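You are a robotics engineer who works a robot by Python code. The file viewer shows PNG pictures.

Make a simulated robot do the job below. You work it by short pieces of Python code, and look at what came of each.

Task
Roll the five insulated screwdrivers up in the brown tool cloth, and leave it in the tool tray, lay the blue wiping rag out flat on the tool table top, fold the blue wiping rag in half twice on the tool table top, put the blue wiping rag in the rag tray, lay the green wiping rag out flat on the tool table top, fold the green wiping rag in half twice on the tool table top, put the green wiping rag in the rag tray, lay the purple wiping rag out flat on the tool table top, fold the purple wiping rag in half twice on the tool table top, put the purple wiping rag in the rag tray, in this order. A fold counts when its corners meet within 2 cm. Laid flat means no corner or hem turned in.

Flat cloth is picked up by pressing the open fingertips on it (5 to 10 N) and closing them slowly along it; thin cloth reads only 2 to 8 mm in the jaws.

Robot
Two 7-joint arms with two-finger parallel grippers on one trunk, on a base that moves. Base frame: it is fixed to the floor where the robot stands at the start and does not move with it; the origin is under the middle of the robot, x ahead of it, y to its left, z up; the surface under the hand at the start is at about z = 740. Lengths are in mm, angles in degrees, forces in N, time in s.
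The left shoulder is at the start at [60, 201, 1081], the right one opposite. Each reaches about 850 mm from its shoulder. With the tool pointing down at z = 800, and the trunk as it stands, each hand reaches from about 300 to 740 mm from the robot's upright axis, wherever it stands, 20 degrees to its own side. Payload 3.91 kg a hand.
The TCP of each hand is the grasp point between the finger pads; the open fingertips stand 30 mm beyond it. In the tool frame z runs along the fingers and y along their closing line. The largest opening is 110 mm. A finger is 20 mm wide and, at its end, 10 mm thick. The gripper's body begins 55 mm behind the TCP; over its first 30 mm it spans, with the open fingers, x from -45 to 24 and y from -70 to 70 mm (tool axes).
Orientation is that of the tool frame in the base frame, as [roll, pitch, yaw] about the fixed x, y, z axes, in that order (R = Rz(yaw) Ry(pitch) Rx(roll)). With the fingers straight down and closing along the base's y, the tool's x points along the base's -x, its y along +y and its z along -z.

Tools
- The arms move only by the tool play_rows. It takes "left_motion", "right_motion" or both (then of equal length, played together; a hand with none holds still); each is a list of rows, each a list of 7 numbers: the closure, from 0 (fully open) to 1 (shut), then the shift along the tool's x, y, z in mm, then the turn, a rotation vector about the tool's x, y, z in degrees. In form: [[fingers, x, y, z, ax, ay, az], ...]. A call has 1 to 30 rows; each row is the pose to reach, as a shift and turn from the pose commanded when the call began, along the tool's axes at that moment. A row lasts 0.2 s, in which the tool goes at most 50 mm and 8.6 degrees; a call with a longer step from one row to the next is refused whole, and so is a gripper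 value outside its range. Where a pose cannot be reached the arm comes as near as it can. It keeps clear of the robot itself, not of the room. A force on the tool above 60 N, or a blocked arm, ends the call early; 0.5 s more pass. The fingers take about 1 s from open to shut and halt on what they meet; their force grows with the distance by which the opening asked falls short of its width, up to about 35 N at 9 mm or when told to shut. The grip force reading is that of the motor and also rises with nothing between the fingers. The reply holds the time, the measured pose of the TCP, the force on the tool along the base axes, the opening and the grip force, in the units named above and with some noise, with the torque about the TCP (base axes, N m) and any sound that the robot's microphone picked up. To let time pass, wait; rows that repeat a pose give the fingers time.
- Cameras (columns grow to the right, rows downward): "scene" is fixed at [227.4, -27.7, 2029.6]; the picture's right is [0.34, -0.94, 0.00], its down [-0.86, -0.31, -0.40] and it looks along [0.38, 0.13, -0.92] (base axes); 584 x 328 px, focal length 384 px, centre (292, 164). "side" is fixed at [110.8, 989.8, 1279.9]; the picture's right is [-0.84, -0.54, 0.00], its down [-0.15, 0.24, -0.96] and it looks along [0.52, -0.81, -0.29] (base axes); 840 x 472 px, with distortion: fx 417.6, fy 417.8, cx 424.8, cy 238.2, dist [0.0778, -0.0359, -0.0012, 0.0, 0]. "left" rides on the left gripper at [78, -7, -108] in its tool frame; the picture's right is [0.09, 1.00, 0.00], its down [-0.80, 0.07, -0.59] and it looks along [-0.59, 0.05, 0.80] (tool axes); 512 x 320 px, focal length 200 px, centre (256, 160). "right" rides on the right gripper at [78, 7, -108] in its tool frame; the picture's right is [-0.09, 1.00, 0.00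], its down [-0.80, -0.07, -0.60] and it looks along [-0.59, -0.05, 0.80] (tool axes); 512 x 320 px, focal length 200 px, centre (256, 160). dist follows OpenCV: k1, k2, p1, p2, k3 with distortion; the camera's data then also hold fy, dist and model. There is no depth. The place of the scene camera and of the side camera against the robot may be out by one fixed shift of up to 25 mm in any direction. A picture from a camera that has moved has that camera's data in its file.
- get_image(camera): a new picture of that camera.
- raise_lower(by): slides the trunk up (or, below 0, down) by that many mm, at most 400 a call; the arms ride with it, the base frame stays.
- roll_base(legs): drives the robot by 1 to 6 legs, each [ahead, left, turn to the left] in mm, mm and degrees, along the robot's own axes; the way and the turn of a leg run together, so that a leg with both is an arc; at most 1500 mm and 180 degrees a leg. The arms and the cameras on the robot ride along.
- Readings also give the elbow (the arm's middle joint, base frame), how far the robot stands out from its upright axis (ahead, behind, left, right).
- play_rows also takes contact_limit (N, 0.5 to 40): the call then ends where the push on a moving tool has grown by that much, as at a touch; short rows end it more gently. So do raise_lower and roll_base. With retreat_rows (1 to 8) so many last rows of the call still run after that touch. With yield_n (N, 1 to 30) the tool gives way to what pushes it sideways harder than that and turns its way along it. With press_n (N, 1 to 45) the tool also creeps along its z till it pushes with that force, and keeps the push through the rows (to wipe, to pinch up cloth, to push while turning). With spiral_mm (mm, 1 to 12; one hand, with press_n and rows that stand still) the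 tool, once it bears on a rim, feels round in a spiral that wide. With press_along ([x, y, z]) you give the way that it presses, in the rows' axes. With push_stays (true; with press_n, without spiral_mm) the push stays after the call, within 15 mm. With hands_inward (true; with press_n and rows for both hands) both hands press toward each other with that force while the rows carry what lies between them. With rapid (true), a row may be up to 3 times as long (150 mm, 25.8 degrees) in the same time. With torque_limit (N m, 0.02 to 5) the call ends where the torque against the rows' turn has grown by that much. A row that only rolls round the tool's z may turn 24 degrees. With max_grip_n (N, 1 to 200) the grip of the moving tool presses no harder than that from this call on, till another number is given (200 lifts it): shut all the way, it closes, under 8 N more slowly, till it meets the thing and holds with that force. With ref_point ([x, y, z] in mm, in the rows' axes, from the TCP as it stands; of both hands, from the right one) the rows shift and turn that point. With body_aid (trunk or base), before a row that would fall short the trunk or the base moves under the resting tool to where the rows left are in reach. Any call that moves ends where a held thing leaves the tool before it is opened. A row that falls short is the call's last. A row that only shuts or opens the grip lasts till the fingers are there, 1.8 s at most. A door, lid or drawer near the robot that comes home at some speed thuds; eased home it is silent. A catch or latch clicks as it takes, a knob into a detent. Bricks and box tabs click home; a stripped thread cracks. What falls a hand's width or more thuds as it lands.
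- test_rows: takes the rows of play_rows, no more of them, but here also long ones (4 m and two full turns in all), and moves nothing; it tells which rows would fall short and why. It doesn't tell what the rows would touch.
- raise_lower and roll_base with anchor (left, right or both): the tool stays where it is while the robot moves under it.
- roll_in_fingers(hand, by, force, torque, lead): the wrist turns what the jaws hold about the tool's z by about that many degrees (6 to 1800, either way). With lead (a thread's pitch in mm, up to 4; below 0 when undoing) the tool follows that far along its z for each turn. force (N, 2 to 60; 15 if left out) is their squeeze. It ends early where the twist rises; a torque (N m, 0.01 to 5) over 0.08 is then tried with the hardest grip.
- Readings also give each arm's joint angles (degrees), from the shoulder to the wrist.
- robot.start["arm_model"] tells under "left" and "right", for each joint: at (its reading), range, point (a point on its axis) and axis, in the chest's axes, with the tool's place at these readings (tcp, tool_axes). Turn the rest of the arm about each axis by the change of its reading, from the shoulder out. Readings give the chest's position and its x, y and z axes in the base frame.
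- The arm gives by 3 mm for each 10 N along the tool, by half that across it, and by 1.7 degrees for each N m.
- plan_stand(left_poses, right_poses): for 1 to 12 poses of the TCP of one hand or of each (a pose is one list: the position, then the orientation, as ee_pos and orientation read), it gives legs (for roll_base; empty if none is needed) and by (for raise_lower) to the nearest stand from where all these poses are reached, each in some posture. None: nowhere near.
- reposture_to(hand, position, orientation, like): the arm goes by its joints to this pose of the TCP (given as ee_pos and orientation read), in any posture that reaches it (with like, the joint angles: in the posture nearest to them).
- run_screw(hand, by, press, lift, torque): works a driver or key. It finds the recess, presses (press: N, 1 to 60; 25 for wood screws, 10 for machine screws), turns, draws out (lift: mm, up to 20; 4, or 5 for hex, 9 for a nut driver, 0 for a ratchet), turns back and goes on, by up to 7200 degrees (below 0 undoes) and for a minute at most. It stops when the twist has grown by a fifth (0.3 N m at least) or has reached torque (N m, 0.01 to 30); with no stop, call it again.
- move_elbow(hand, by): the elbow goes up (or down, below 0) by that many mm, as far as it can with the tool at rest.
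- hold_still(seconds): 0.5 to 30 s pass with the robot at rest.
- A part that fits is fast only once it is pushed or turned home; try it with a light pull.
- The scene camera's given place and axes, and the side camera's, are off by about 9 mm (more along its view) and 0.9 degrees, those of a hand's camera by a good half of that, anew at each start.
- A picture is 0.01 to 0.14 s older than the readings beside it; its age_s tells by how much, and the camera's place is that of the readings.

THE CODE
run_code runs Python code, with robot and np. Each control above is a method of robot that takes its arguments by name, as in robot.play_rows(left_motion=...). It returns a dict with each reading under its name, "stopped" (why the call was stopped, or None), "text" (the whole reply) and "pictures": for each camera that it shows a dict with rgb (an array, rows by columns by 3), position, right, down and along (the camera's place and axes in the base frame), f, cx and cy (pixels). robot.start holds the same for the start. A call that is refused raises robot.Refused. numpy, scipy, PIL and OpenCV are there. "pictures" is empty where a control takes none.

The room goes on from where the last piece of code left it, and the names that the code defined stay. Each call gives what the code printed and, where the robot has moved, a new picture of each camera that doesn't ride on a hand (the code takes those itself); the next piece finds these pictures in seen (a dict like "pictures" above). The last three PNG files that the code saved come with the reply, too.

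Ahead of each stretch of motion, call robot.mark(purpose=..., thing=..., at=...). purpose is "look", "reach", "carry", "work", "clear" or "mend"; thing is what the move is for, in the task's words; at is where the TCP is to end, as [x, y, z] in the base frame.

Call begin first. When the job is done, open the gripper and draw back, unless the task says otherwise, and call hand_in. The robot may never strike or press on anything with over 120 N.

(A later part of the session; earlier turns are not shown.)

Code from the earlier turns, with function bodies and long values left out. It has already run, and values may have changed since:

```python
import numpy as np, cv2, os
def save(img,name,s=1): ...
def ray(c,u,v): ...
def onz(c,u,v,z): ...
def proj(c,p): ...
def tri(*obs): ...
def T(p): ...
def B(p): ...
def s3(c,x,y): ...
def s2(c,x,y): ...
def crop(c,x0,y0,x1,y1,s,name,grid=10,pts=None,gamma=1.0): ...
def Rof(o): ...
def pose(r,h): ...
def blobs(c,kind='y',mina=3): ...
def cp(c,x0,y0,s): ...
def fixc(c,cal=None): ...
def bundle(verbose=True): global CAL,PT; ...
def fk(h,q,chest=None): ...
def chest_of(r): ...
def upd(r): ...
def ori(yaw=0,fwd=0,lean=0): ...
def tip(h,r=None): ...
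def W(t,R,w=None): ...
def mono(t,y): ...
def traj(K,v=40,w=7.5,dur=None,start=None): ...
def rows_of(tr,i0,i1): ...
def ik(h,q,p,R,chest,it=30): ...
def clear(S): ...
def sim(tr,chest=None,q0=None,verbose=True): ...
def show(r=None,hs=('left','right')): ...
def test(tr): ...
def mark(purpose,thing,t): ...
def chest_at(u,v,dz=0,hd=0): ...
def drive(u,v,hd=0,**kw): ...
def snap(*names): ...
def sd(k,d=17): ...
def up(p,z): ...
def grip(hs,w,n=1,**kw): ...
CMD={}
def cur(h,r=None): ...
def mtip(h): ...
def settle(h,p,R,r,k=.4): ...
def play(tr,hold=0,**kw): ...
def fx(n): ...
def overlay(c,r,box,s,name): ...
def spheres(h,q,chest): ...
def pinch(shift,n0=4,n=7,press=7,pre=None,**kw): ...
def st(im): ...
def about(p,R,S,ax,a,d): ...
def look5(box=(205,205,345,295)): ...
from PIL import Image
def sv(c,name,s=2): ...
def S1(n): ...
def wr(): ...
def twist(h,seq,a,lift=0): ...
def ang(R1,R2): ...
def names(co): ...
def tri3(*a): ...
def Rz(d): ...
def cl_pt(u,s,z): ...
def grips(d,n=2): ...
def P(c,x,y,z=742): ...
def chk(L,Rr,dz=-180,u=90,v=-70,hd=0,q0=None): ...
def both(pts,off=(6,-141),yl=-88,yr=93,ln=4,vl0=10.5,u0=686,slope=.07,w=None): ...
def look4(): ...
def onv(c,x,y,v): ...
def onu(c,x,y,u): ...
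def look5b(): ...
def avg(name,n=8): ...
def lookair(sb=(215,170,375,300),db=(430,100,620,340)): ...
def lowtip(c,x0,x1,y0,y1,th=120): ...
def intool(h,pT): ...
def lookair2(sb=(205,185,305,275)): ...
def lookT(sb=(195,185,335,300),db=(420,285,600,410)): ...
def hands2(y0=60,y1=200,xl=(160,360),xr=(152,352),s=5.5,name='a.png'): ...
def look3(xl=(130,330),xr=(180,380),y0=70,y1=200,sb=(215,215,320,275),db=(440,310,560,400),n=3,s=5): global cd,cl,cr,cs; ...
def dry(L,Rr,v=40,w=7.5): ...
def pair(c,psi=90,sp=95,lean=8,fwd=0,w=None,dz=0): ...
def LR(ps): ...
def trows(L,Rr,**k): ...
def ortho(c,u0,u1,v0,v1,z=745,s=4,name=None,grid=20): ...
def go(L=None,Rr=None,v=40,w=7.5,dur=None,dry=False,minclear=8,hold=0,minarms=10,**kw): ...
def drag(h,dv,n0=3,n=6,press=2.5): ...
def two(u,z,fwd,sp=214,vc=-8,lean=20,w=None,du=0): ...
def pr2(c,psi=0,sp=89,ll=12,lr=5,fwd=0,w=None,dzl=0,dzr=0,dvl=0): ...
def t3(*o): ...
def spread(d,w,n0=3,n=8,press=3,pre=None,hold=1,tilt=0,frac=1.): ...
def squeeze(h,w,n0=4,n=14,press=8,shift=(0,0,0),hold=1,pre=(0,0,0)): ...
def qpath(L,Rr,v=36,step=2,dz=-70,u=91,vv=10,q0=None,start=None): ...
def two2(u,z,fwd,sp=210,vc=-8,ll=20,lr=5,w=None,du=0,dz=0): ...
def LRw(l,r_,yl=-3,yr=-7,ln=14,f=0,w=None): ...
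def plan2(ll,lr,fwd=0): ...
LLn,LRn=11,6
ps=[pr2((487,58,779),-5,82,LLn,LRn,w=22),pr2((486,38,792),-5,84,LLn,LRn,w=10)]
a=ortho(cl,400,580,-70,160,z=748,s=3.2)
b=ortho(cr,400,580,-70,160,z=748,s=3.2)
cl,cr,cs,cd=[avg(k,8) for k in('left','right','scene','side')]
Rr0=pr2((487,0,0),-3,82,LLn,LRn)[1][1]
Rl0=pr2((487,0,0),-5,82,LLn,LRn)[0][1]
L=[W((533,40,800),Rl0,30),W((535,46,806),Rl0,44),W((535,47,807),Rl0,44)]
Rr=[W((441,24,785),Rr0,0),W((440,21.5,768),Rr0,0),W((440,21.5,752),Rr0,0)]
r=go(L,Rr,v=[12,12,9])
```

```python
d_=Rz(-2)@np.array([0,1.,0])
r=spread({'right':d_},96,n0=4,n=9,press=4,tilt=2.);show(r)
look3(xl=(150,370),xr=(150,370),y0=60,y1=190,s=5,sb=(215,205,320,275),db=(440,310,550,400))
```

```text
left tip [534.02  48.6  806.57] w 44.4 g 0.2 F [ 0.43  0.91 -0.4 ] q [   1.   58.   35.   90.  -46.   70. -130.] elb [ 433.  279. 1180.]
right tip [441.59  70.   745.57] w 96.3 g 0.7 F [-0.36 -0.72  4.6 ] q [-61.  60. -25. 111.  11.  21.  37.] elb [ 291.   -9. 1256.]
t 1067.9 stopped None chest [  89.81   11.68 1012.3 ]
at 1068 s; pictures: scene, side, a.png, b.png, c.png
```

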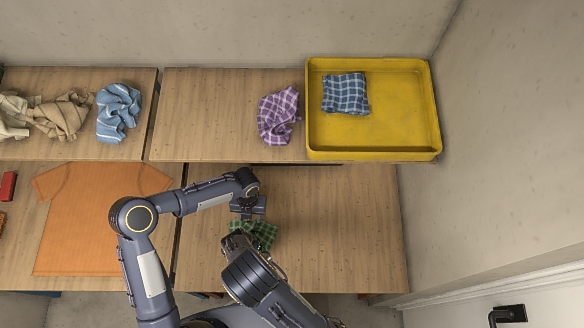

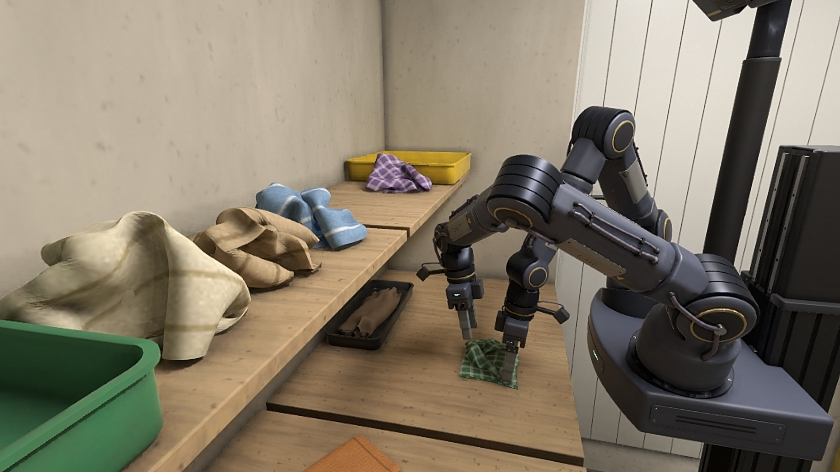

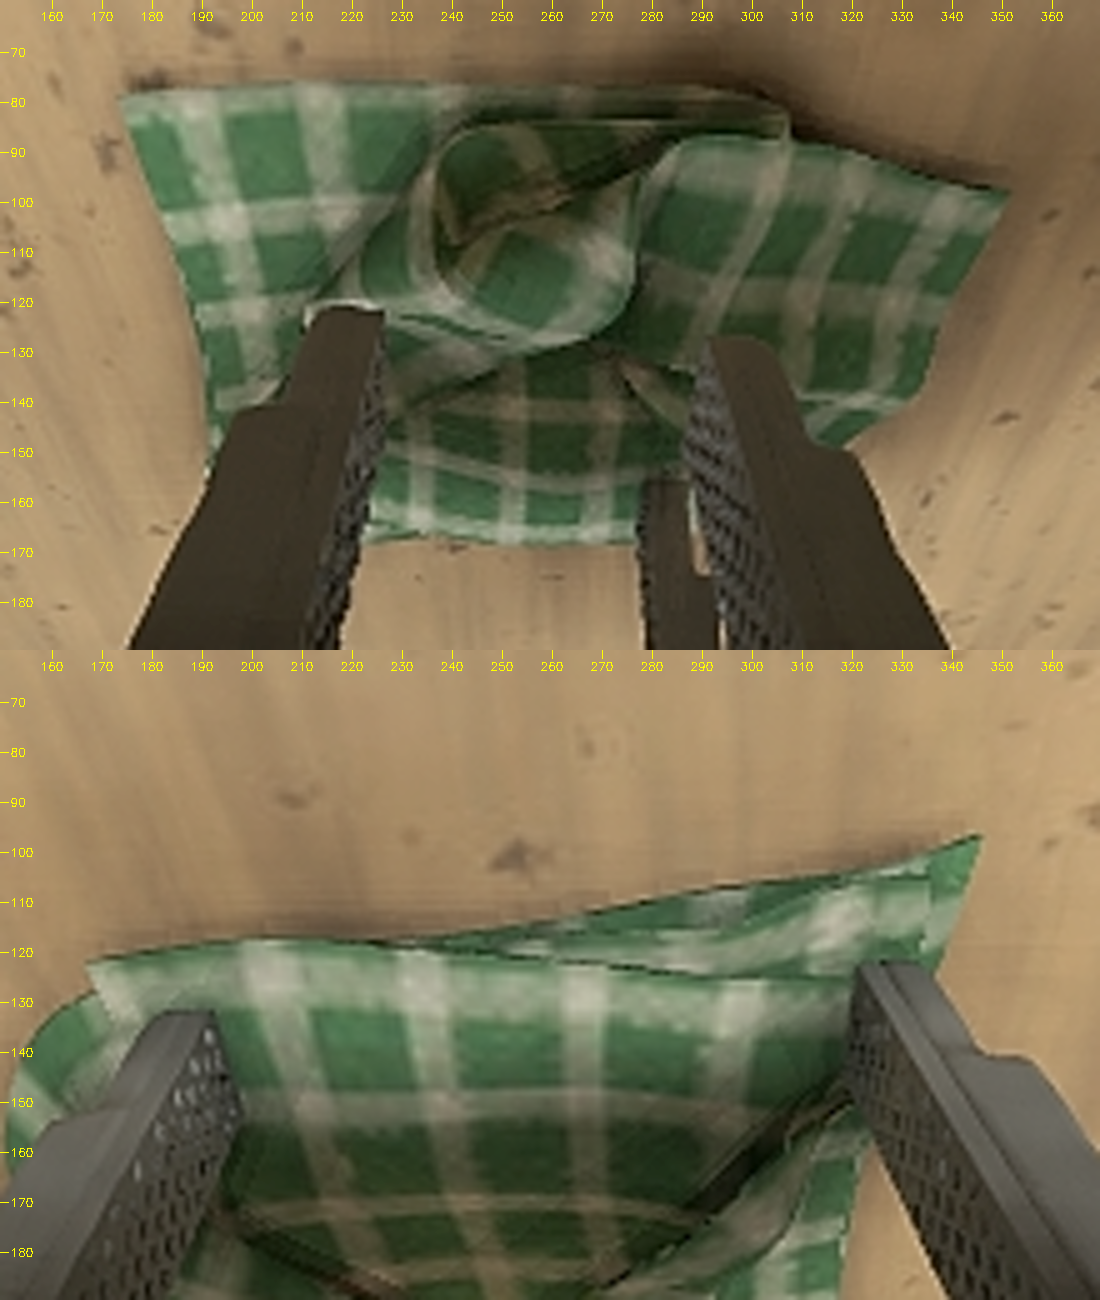

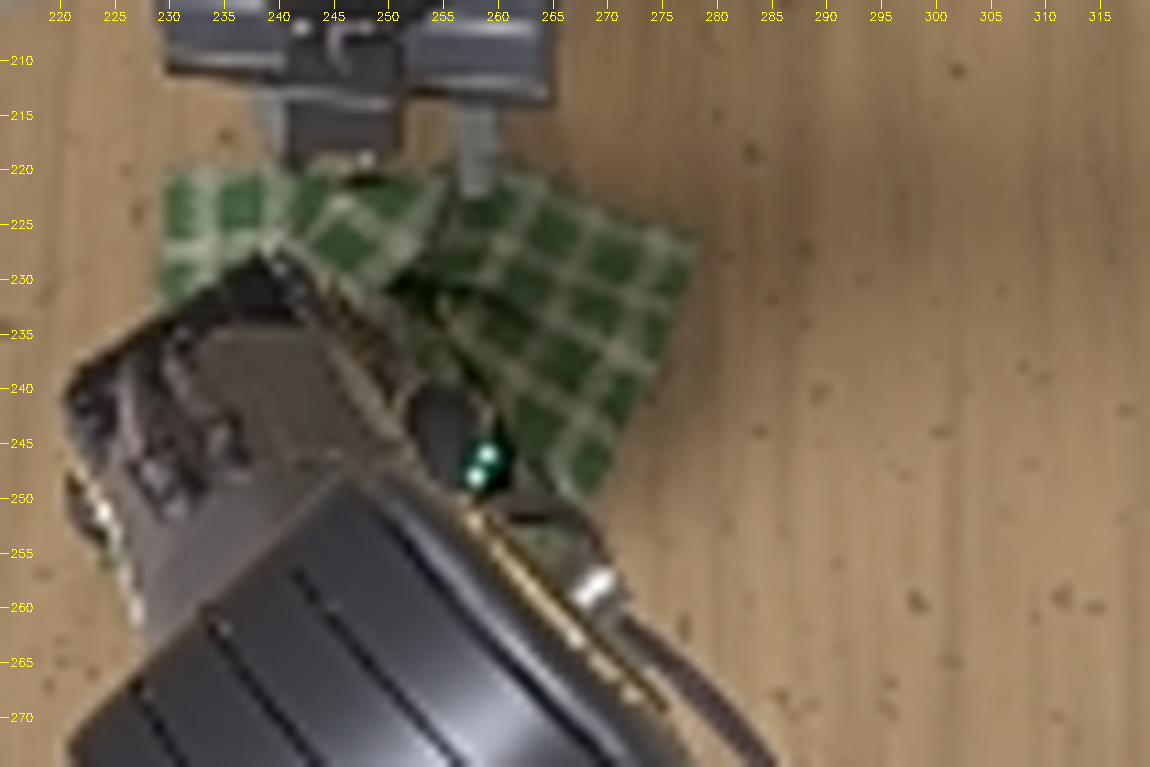

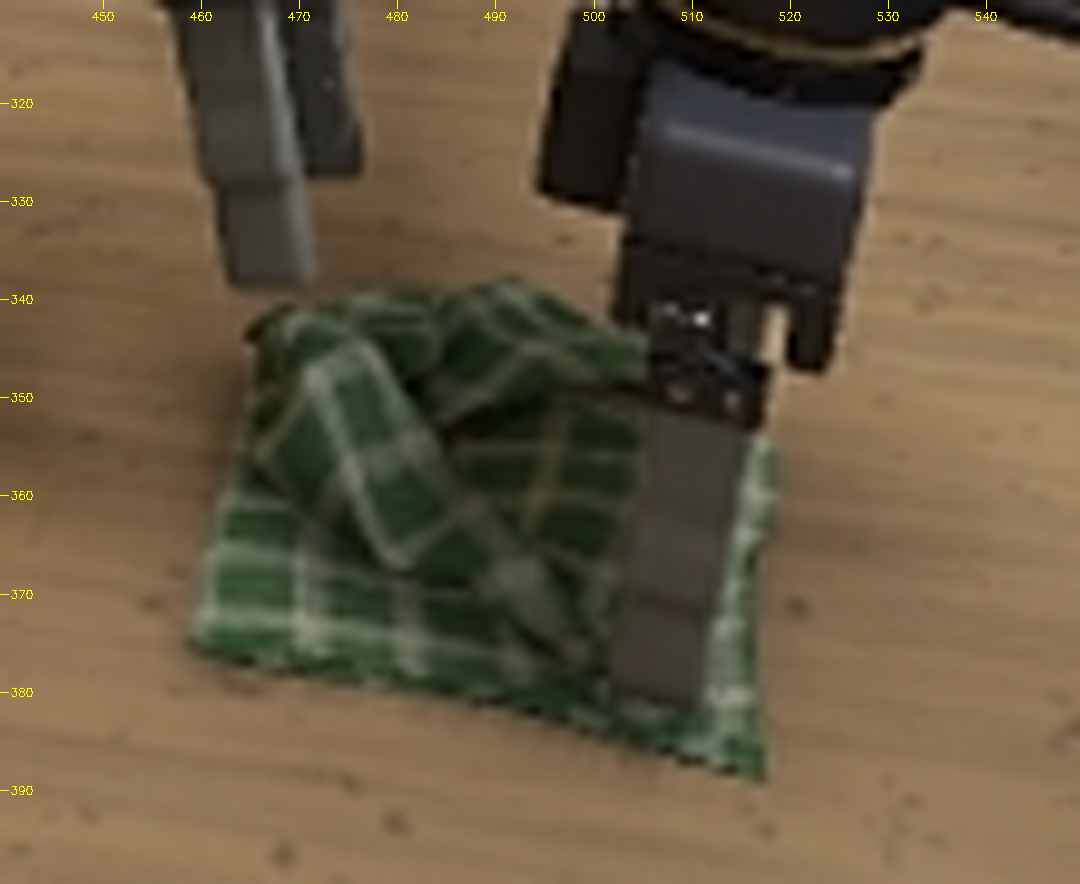

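```python
cl,cr,cs,cd=[avg(k,10) for k in('left','right','scene','side')]
crop(cl,205,70,360,165,7.4,'a.png',gamma=.6,grid=5);crop(cd,455,330,510,385,19,'c.png',gamma=.6,grid=5);crop(cs,228,212,285,255,19,'b.png',gamma=.6,grid=5)
for a,b in[((258,129),(476,344)),((236,116),(472,347)),((212,123),(480,367)),((240,88),(465.5,357)),((285,88),(468,342))]:
    print(a,b,t3((cl,*a),(cd,*b)))
print('D',P(cl,351.5,98,742),P(cs,278.5,226.5,742))
```

```text
(258, 129) (476, 344) (array([518.8,  45.3, 777.7]), [0.7, 0.7])
(236, 116) (472, 347) (array([528.5,  63.1, 777.1]), [3.7, 3.7])
(212, 123) (480, 367) (array([503.8,  93.4, 750.4]), [1.0, 1.0])
(240, 88) (465.5, 357) (array([541.5,  61.6, 749.6]), [2.0, 2.0])
(285, 88) (468, 342) (array([544.7,  21.1, 762.6]), [5.8, 5.8])
D [530.4 -44.5 742. ] [525.  -44.8 742. ]
at 1068 s; pictures: a.png, c.png, b.png
```

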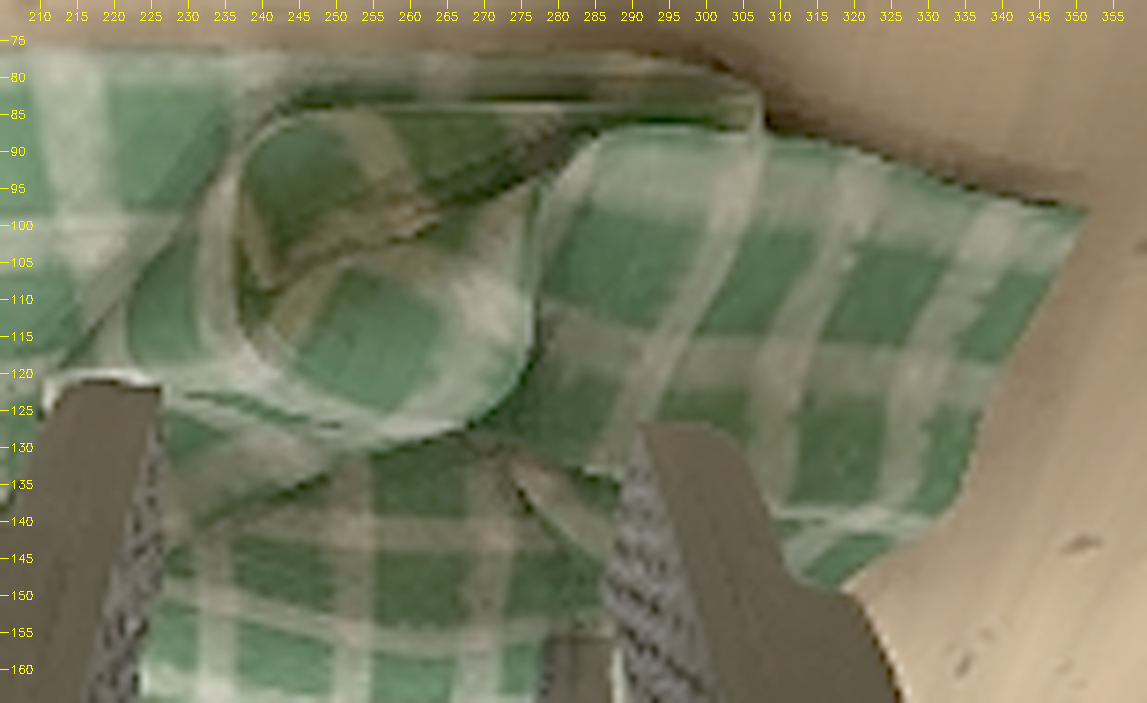

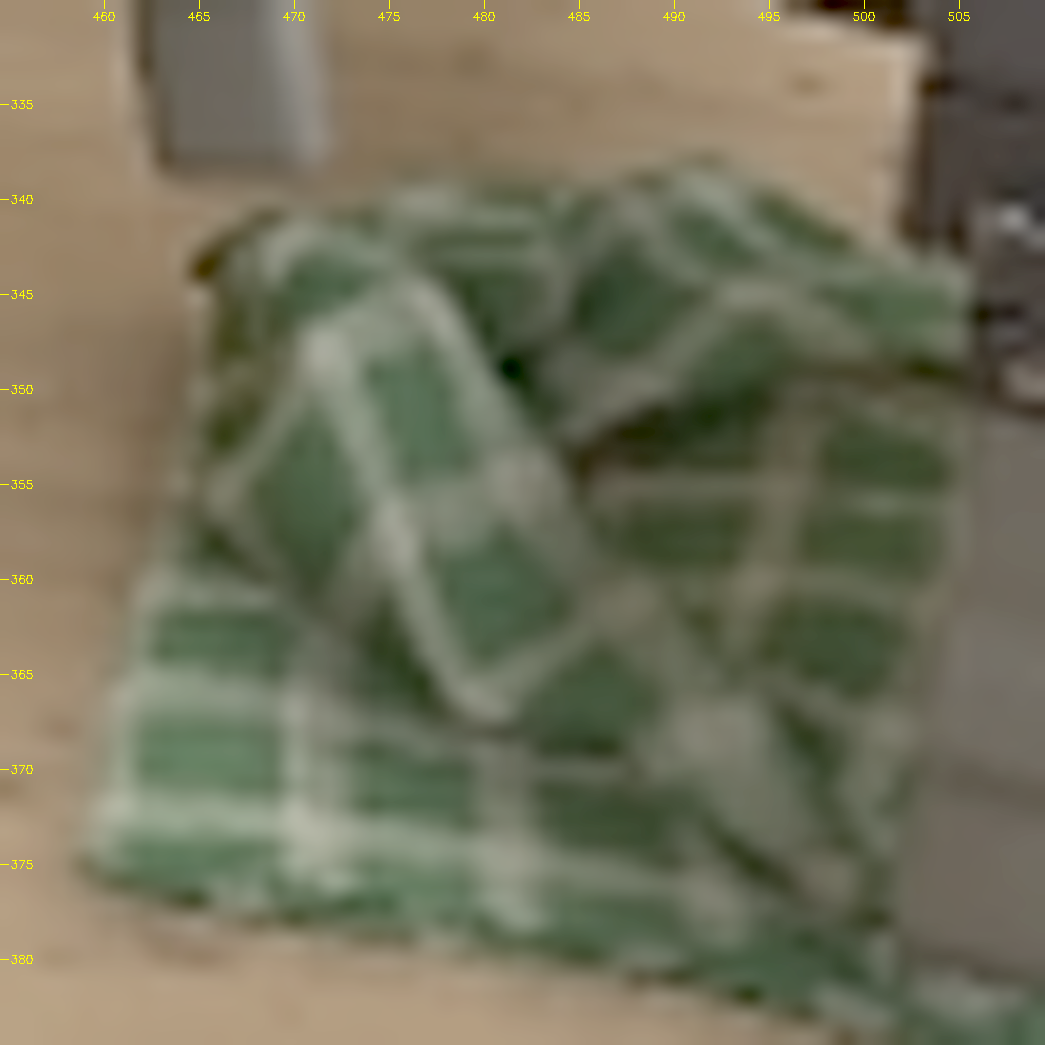

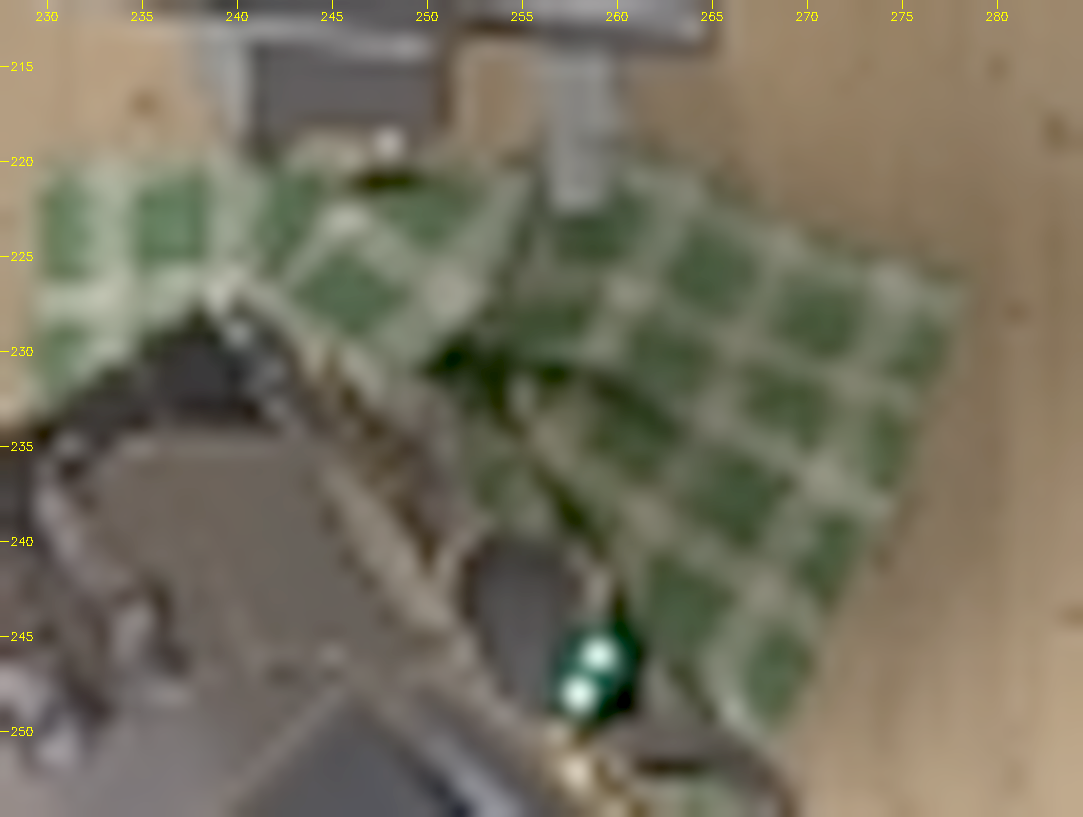

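```python
def tiltR(yaw,t,fwd=0):
    """closing axis along Rz(yaw)@+v; t>0 lifts the finger on the +axis side"""
    return Rz(yaw)@ori(0,fwd,t)
Rp=tiltR(45,2)
a_=Rz(45)@np.array([0,1.,0]);print((Rp[:,1]*np.sign(Rp[:,1]@a_)).round(3))
c0=np.array([521,-32,0.])+16*a_
tr_=tip('right')
Rr=[W(tr_+[0,2,16],CMD['right'][1],96),W((465,35,800),tiltR(18,2,4),60),W((505,-15,790),tiltR(41,2,1),34),W(c0+[0,0,758],Rp,32)]
L=[W((533,65,810),Rl0,44),W((528,130,815),Rl0,30),W((522,185,815),Rl0,10),W((520,195,815),Rl0,0)]
dry(L,Rr,v=22);trows(L,Rr,v=22)
mark('mend','green wiping rag',c0+[0,0,788])
r=go(L,Rr,v=[12,22,22,14]);show(r)
look3(xl=(150,370),xr=(170,370),y0=70,y1=190,s=5,sb=(215,205,320,275),db=(440,310,550,400))
```

```text
[-0.71  0.71  0.04]
 sim left rows 10 clear (17, 'wrist-shelf', 3) ikerr 0.2 q [  20.   45.   35.  100.  -47.   67. -145.] elbow [ 371.  374. 1208.]
 sim right rows 10 clear (78, 'wrist-shelf', 8) ikerr 0.3 q [-33.  52. -14. 104. -10.  33. -13.] elbow [ 376. -124. 1254.]
 arms (17, 'body/body', 4)
every row is in reach
left tip [518.35 194.75 816.62] w 0.0 g 27.4 F [-0.07 -0.5  -0.4 ] q [  21.   45.   36.  101.  -47.   67. -145.] elb [ 370.  377. 1208.]
right tip [510.61 -18.53 754.42] w 31.5 g 0.0 F [-0.23 -0.34  0.1 ] q [-32.  53. -14. 104. -10.  32. -12.] elb [ 381. -123. 1253.]
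t 1071.0 stopped None chest [  90.06   11.8  1012.8 ]
Traceback (most recent call last):
  File "code387", line 13, in <module>
    look3(xl=(150,370),xr=(170,370),y0=70,y1=190,s=5,sb=(215,205,320,275),db=(440,310,550,400))
    ~~~~~^^^^^^^^^^^^^^^^^^^^^^^^^^^^^^^^^^^^^^^^^^^^^^^^^^^^^^^^^^^^^^^^^^^^^^^^^^^^^^^^^^^^^^
  File "code235", line 8, in look3
    hands2(y0,y1,xl=xl,xr=xr,s=s,name='a.png');crop(cs,*sb,1150/(sb[2]-sb[0]),'b.png',grid=5,gamma=.85);crop(cd,*db,1080/(db[2]-db[0]),'c.png')
    ~~~~~~^^^^^^^^^^^^^^^^^^^^^^^^^^^^^^^^^^^^
  File "code226", line 7, in hands2
    Image.fromarray(np.vstack([crop(cl,xl[0],y0,xl[1],y1,s,None,grid=10,gamma=.9),crop(cr,xr[0],y0,xr[1],y1,s,None,grid=10,gamma=.9)])).save(name)
                    ~~~~~~~~~^^^^^^^^^^^^^^^^^^^^^^^^^^^^^^^^^^^^^^^^^^^^^^^^^^^^^^^^^^^^^^^^^^^^^^^^^^^^^^^^^^^^^^^^^^^^^^^^^^^^^^^^^
ValueError: all the input array dimensions except for the concatenation axis must match exactly, but along dimension 1, the array at index 0 has size 1100 and the array at index 1 has size 1000
at 1071 s; pictures: scene, side
```

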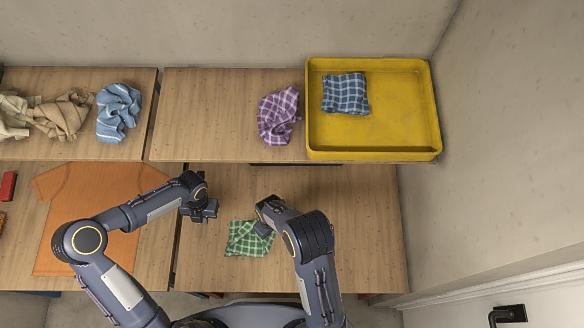

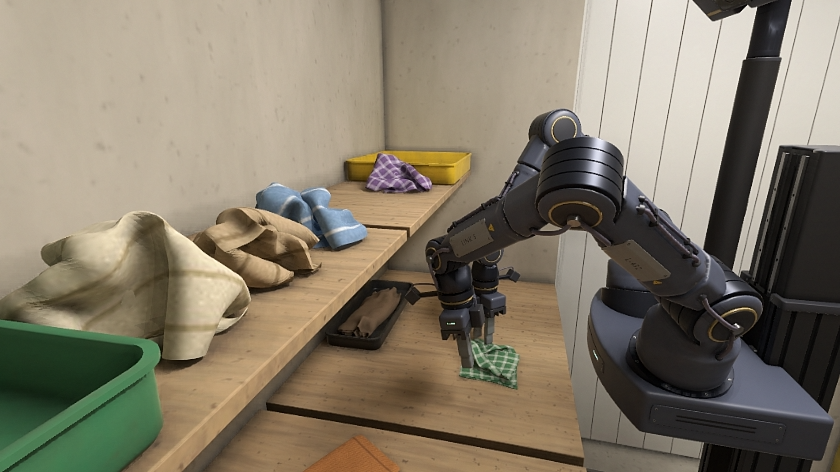

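```python
crop(cr,190,60,400,195,5.5,'a.png',gamma=.8);crop(cs,215,205,300,265,13,'b.png',grid=5,gamma=.8);crop(cd,450,320,540,400,12,'c.png',gamma=.8)
p,R=cur('right');t=tip('right');y=R[:,1]*np.sign(R[:,1]@a_)
for k,q in(('outer',t-16*y),('inner',t+16*y)):
    q=q.copy();print(k,q,proj(cr,q));q[2]=743;print('   at table',proj(cr,q))
```

```text
outer [521.37 -31.13 756.  ] [[-109.89 -220.51]]
   at table [[ -61.41 -188.8 ]]
inner [498.75  -8.52 757.14] [[   1.71 -176.1 ]]
   at table [[  35.4  -150.14]]
at 1071 s; pictures: a.png, b.png, c.png
```

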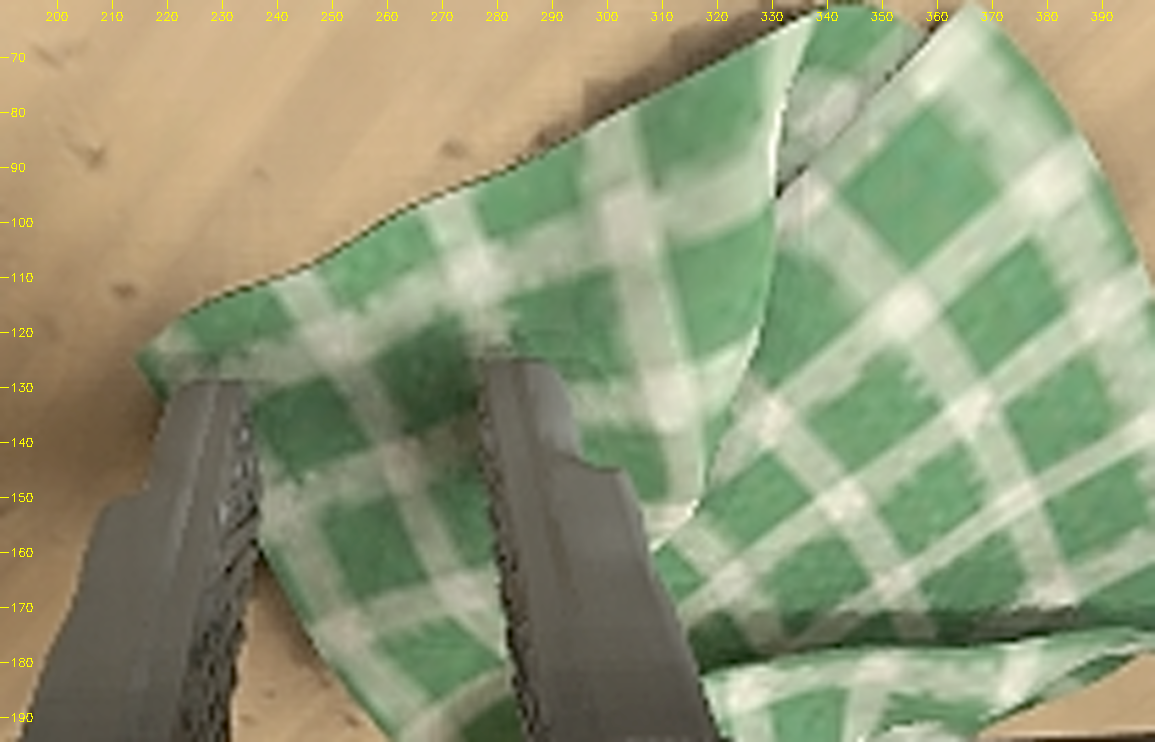

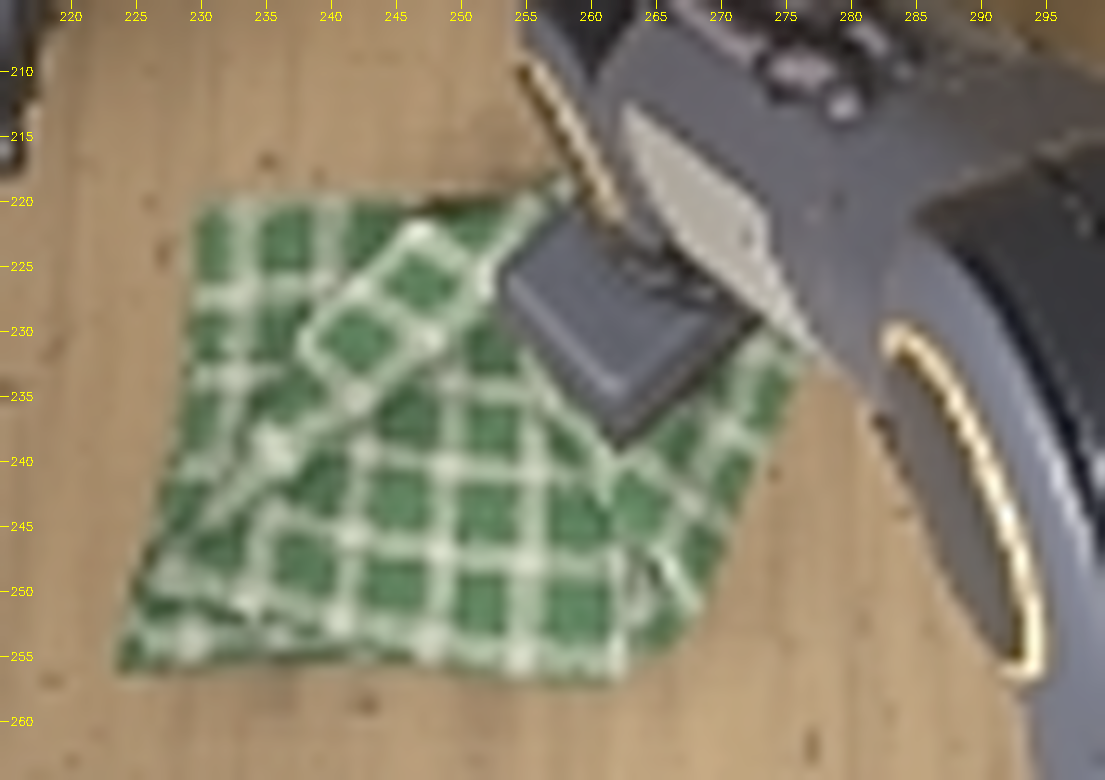

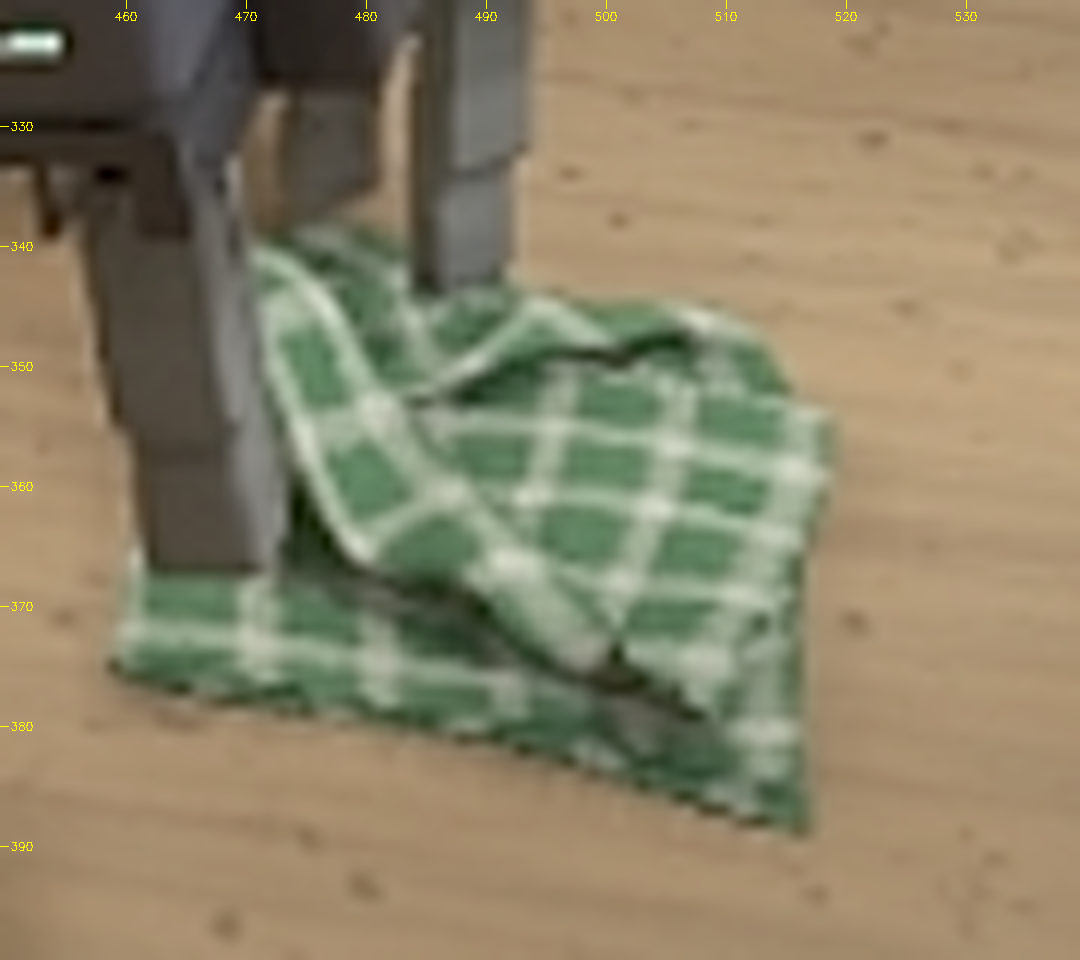

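```python
Dp=P(cr,214,124,742);print(Dp,P(cr,246,108,742),P(cr,238,160,743))
o=Dp[:2]+15.5*np.array([-.5,.866]);c0=np.r_[o,0]+16*a_;print(o,c0)
r=go(None,[W(c0+[0,0,748],Rp,32)],v=8)
r=pinch({'right':a_*14},n0=6,n=10,press=7);show()
cl,cr,cs,cd=[avg(k,4) for k in('left','right','scene','side')]
crop(cr,190,60,400,195,5.5,'a.png',gamma=.8);crop(cs,215,205,300,265,13,'b.png',grid=5,gamma=.8);crop(cd,450,320,540,400,12,'c.png',gamma=.8)
```

```text
[526.  -49.6 742. ] [499.2 -38.1 742. ] [542.  -13.3 743. ]
[518.25 -36.18] [506.94 -24.86   0.  ]
left tip [518.31 194.65 816.52] w 0.0 g 27.8 F [-0.68  0.77  0.5 ] q [  21.   45.   36.  101.  -47.   67. -145.] elb [ 370.  377. 1208.]
right tip [498.27 -15.68 741.21] w 0.0 g 19.9 F [ 0.59 -0.42  7.  ] q [-34.  55. -14. 106. -10.  29. -10.] elb [ 382. -114. 1247.]
t 1075.9 stopped None chest [  89.93   11.74 1012.8 ]
at 1076 s; pictures: scene, side, a.png, b.png, c.png
```

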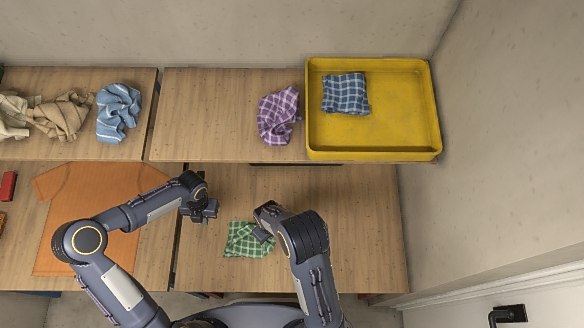

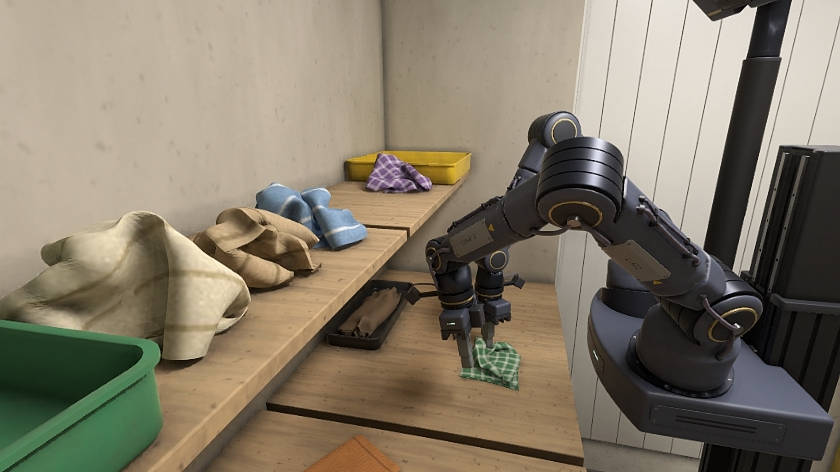

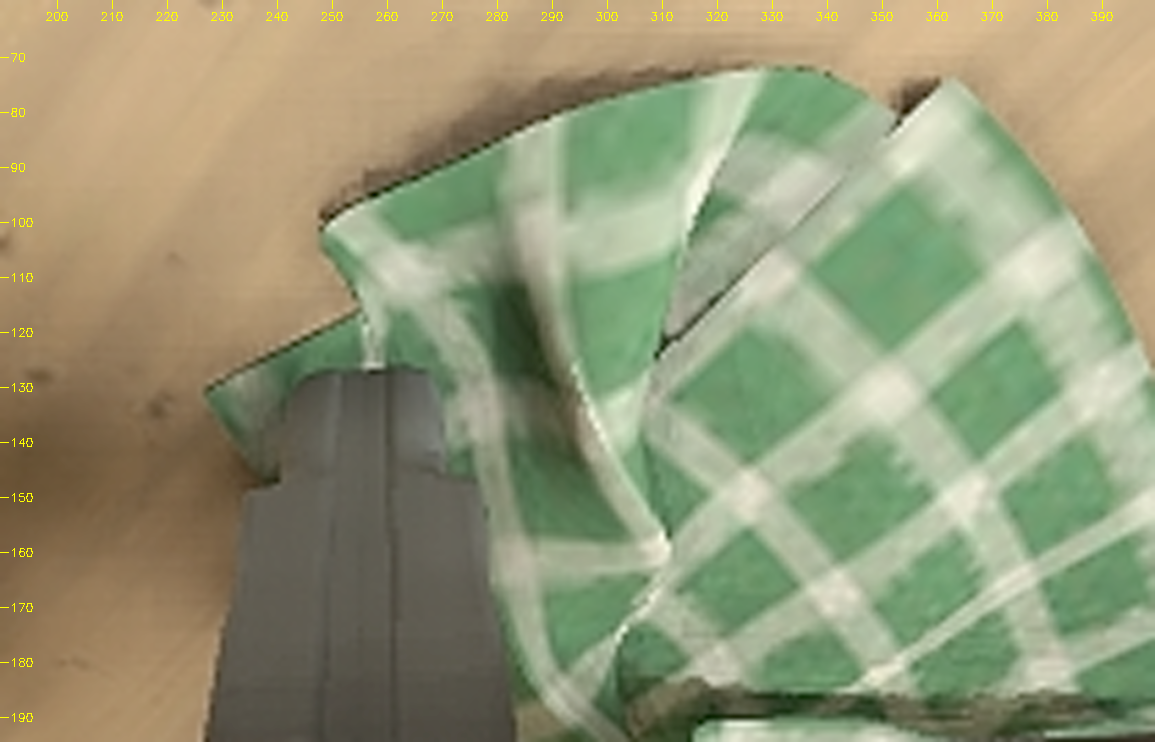

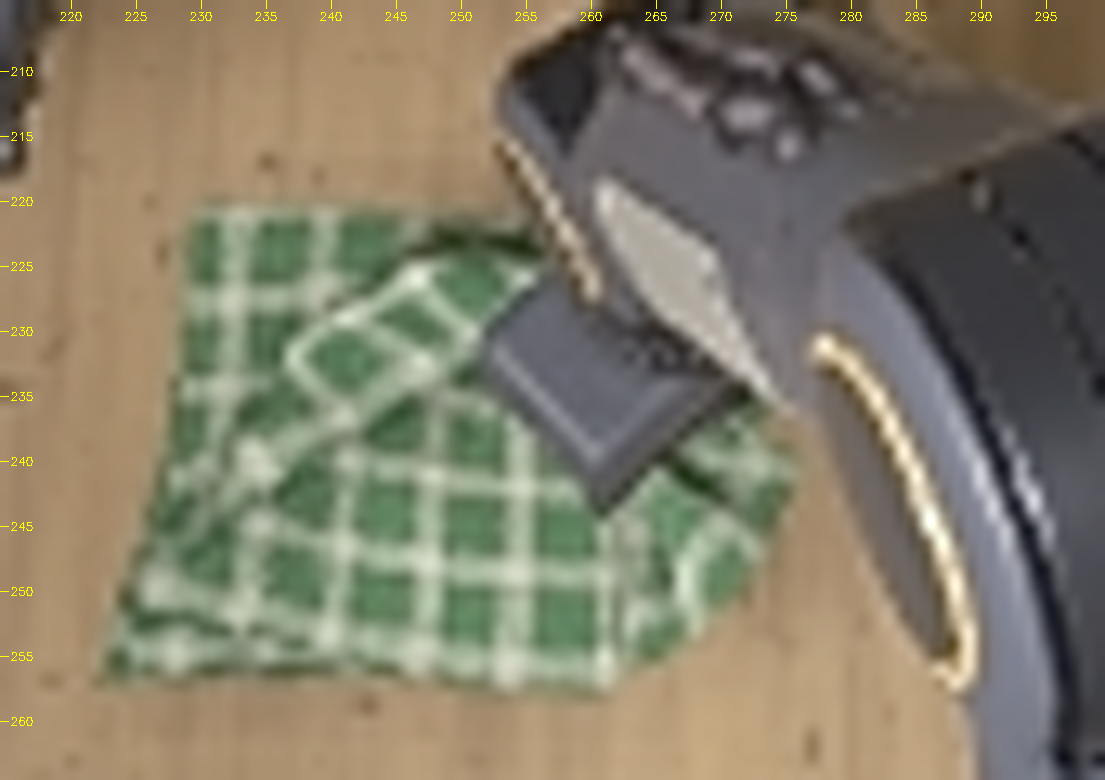

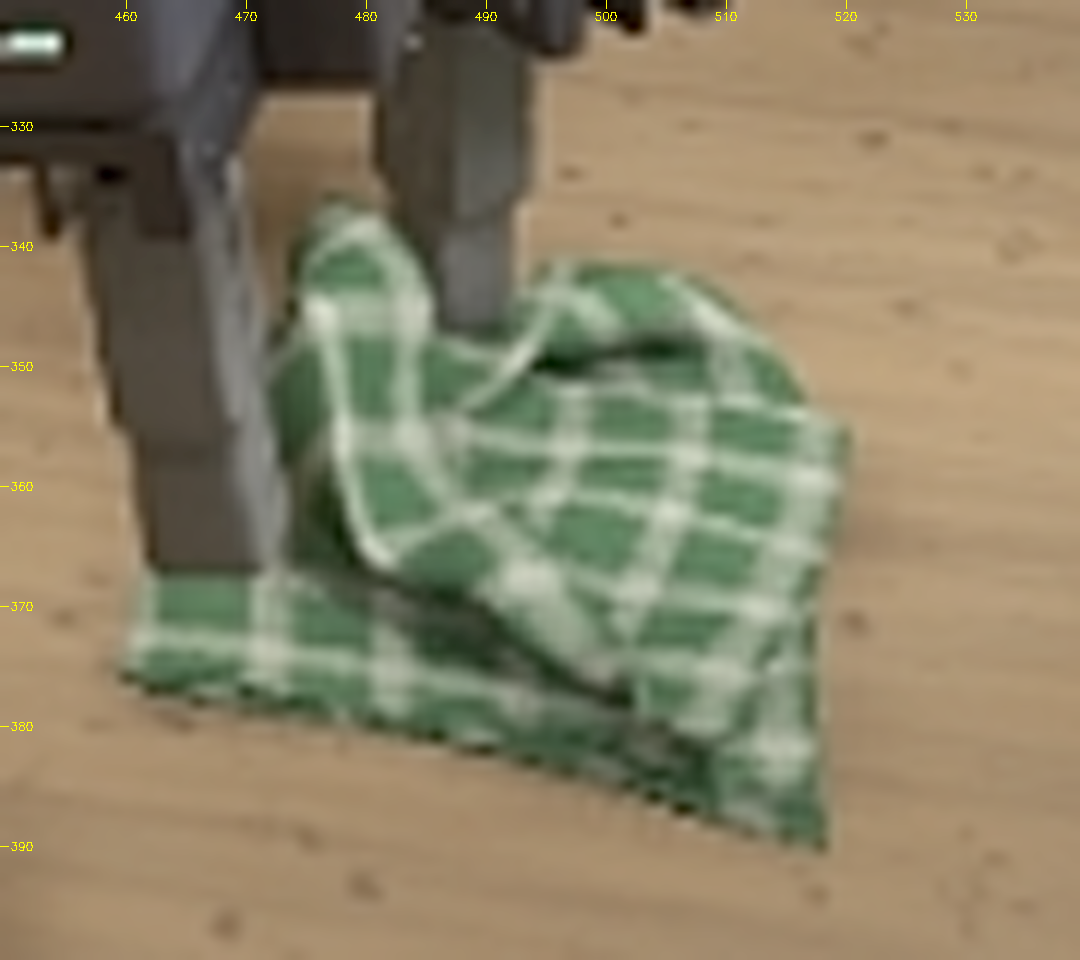

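```python
tr_=tip('right')
r=go(None,[W(tr_+[-2,4,20],Rp)],v=10);show(r)
cl,cr,cs,cd=[avg(k,4) for k in('left','right','scene','side')]
crop(cr,190,60,400,195,5.5,'a.png',gamma=.8);crop(cs,215,205,300,265,13,'b.png',grid=5,gamma=.8);crop(cd,450,320,540,400,12,'c.png',gamma=.8)
```

```text
left tip [518.35 194.75 816.72] w 0.0 g 27.2 F [-0.36 -0.4  -0.4 ] q [  21.   45.   36.  101.  -47.   67. -145.] elb [ 370.  377. 1208.]
right tip [495.9   -9.86 758.82] w 0.0 g 19.9 F [-0.23 -0.34  0.5 ] q [-35.  52. -14. 106. -10.  32. -10.] elb [ 373. -118. 1257.]
t 1077.2 stopped None chest [  89.97   11.83 1012.8 ]
at 1077 s; pictures: scene, side, a.png, b.png, c.png
```

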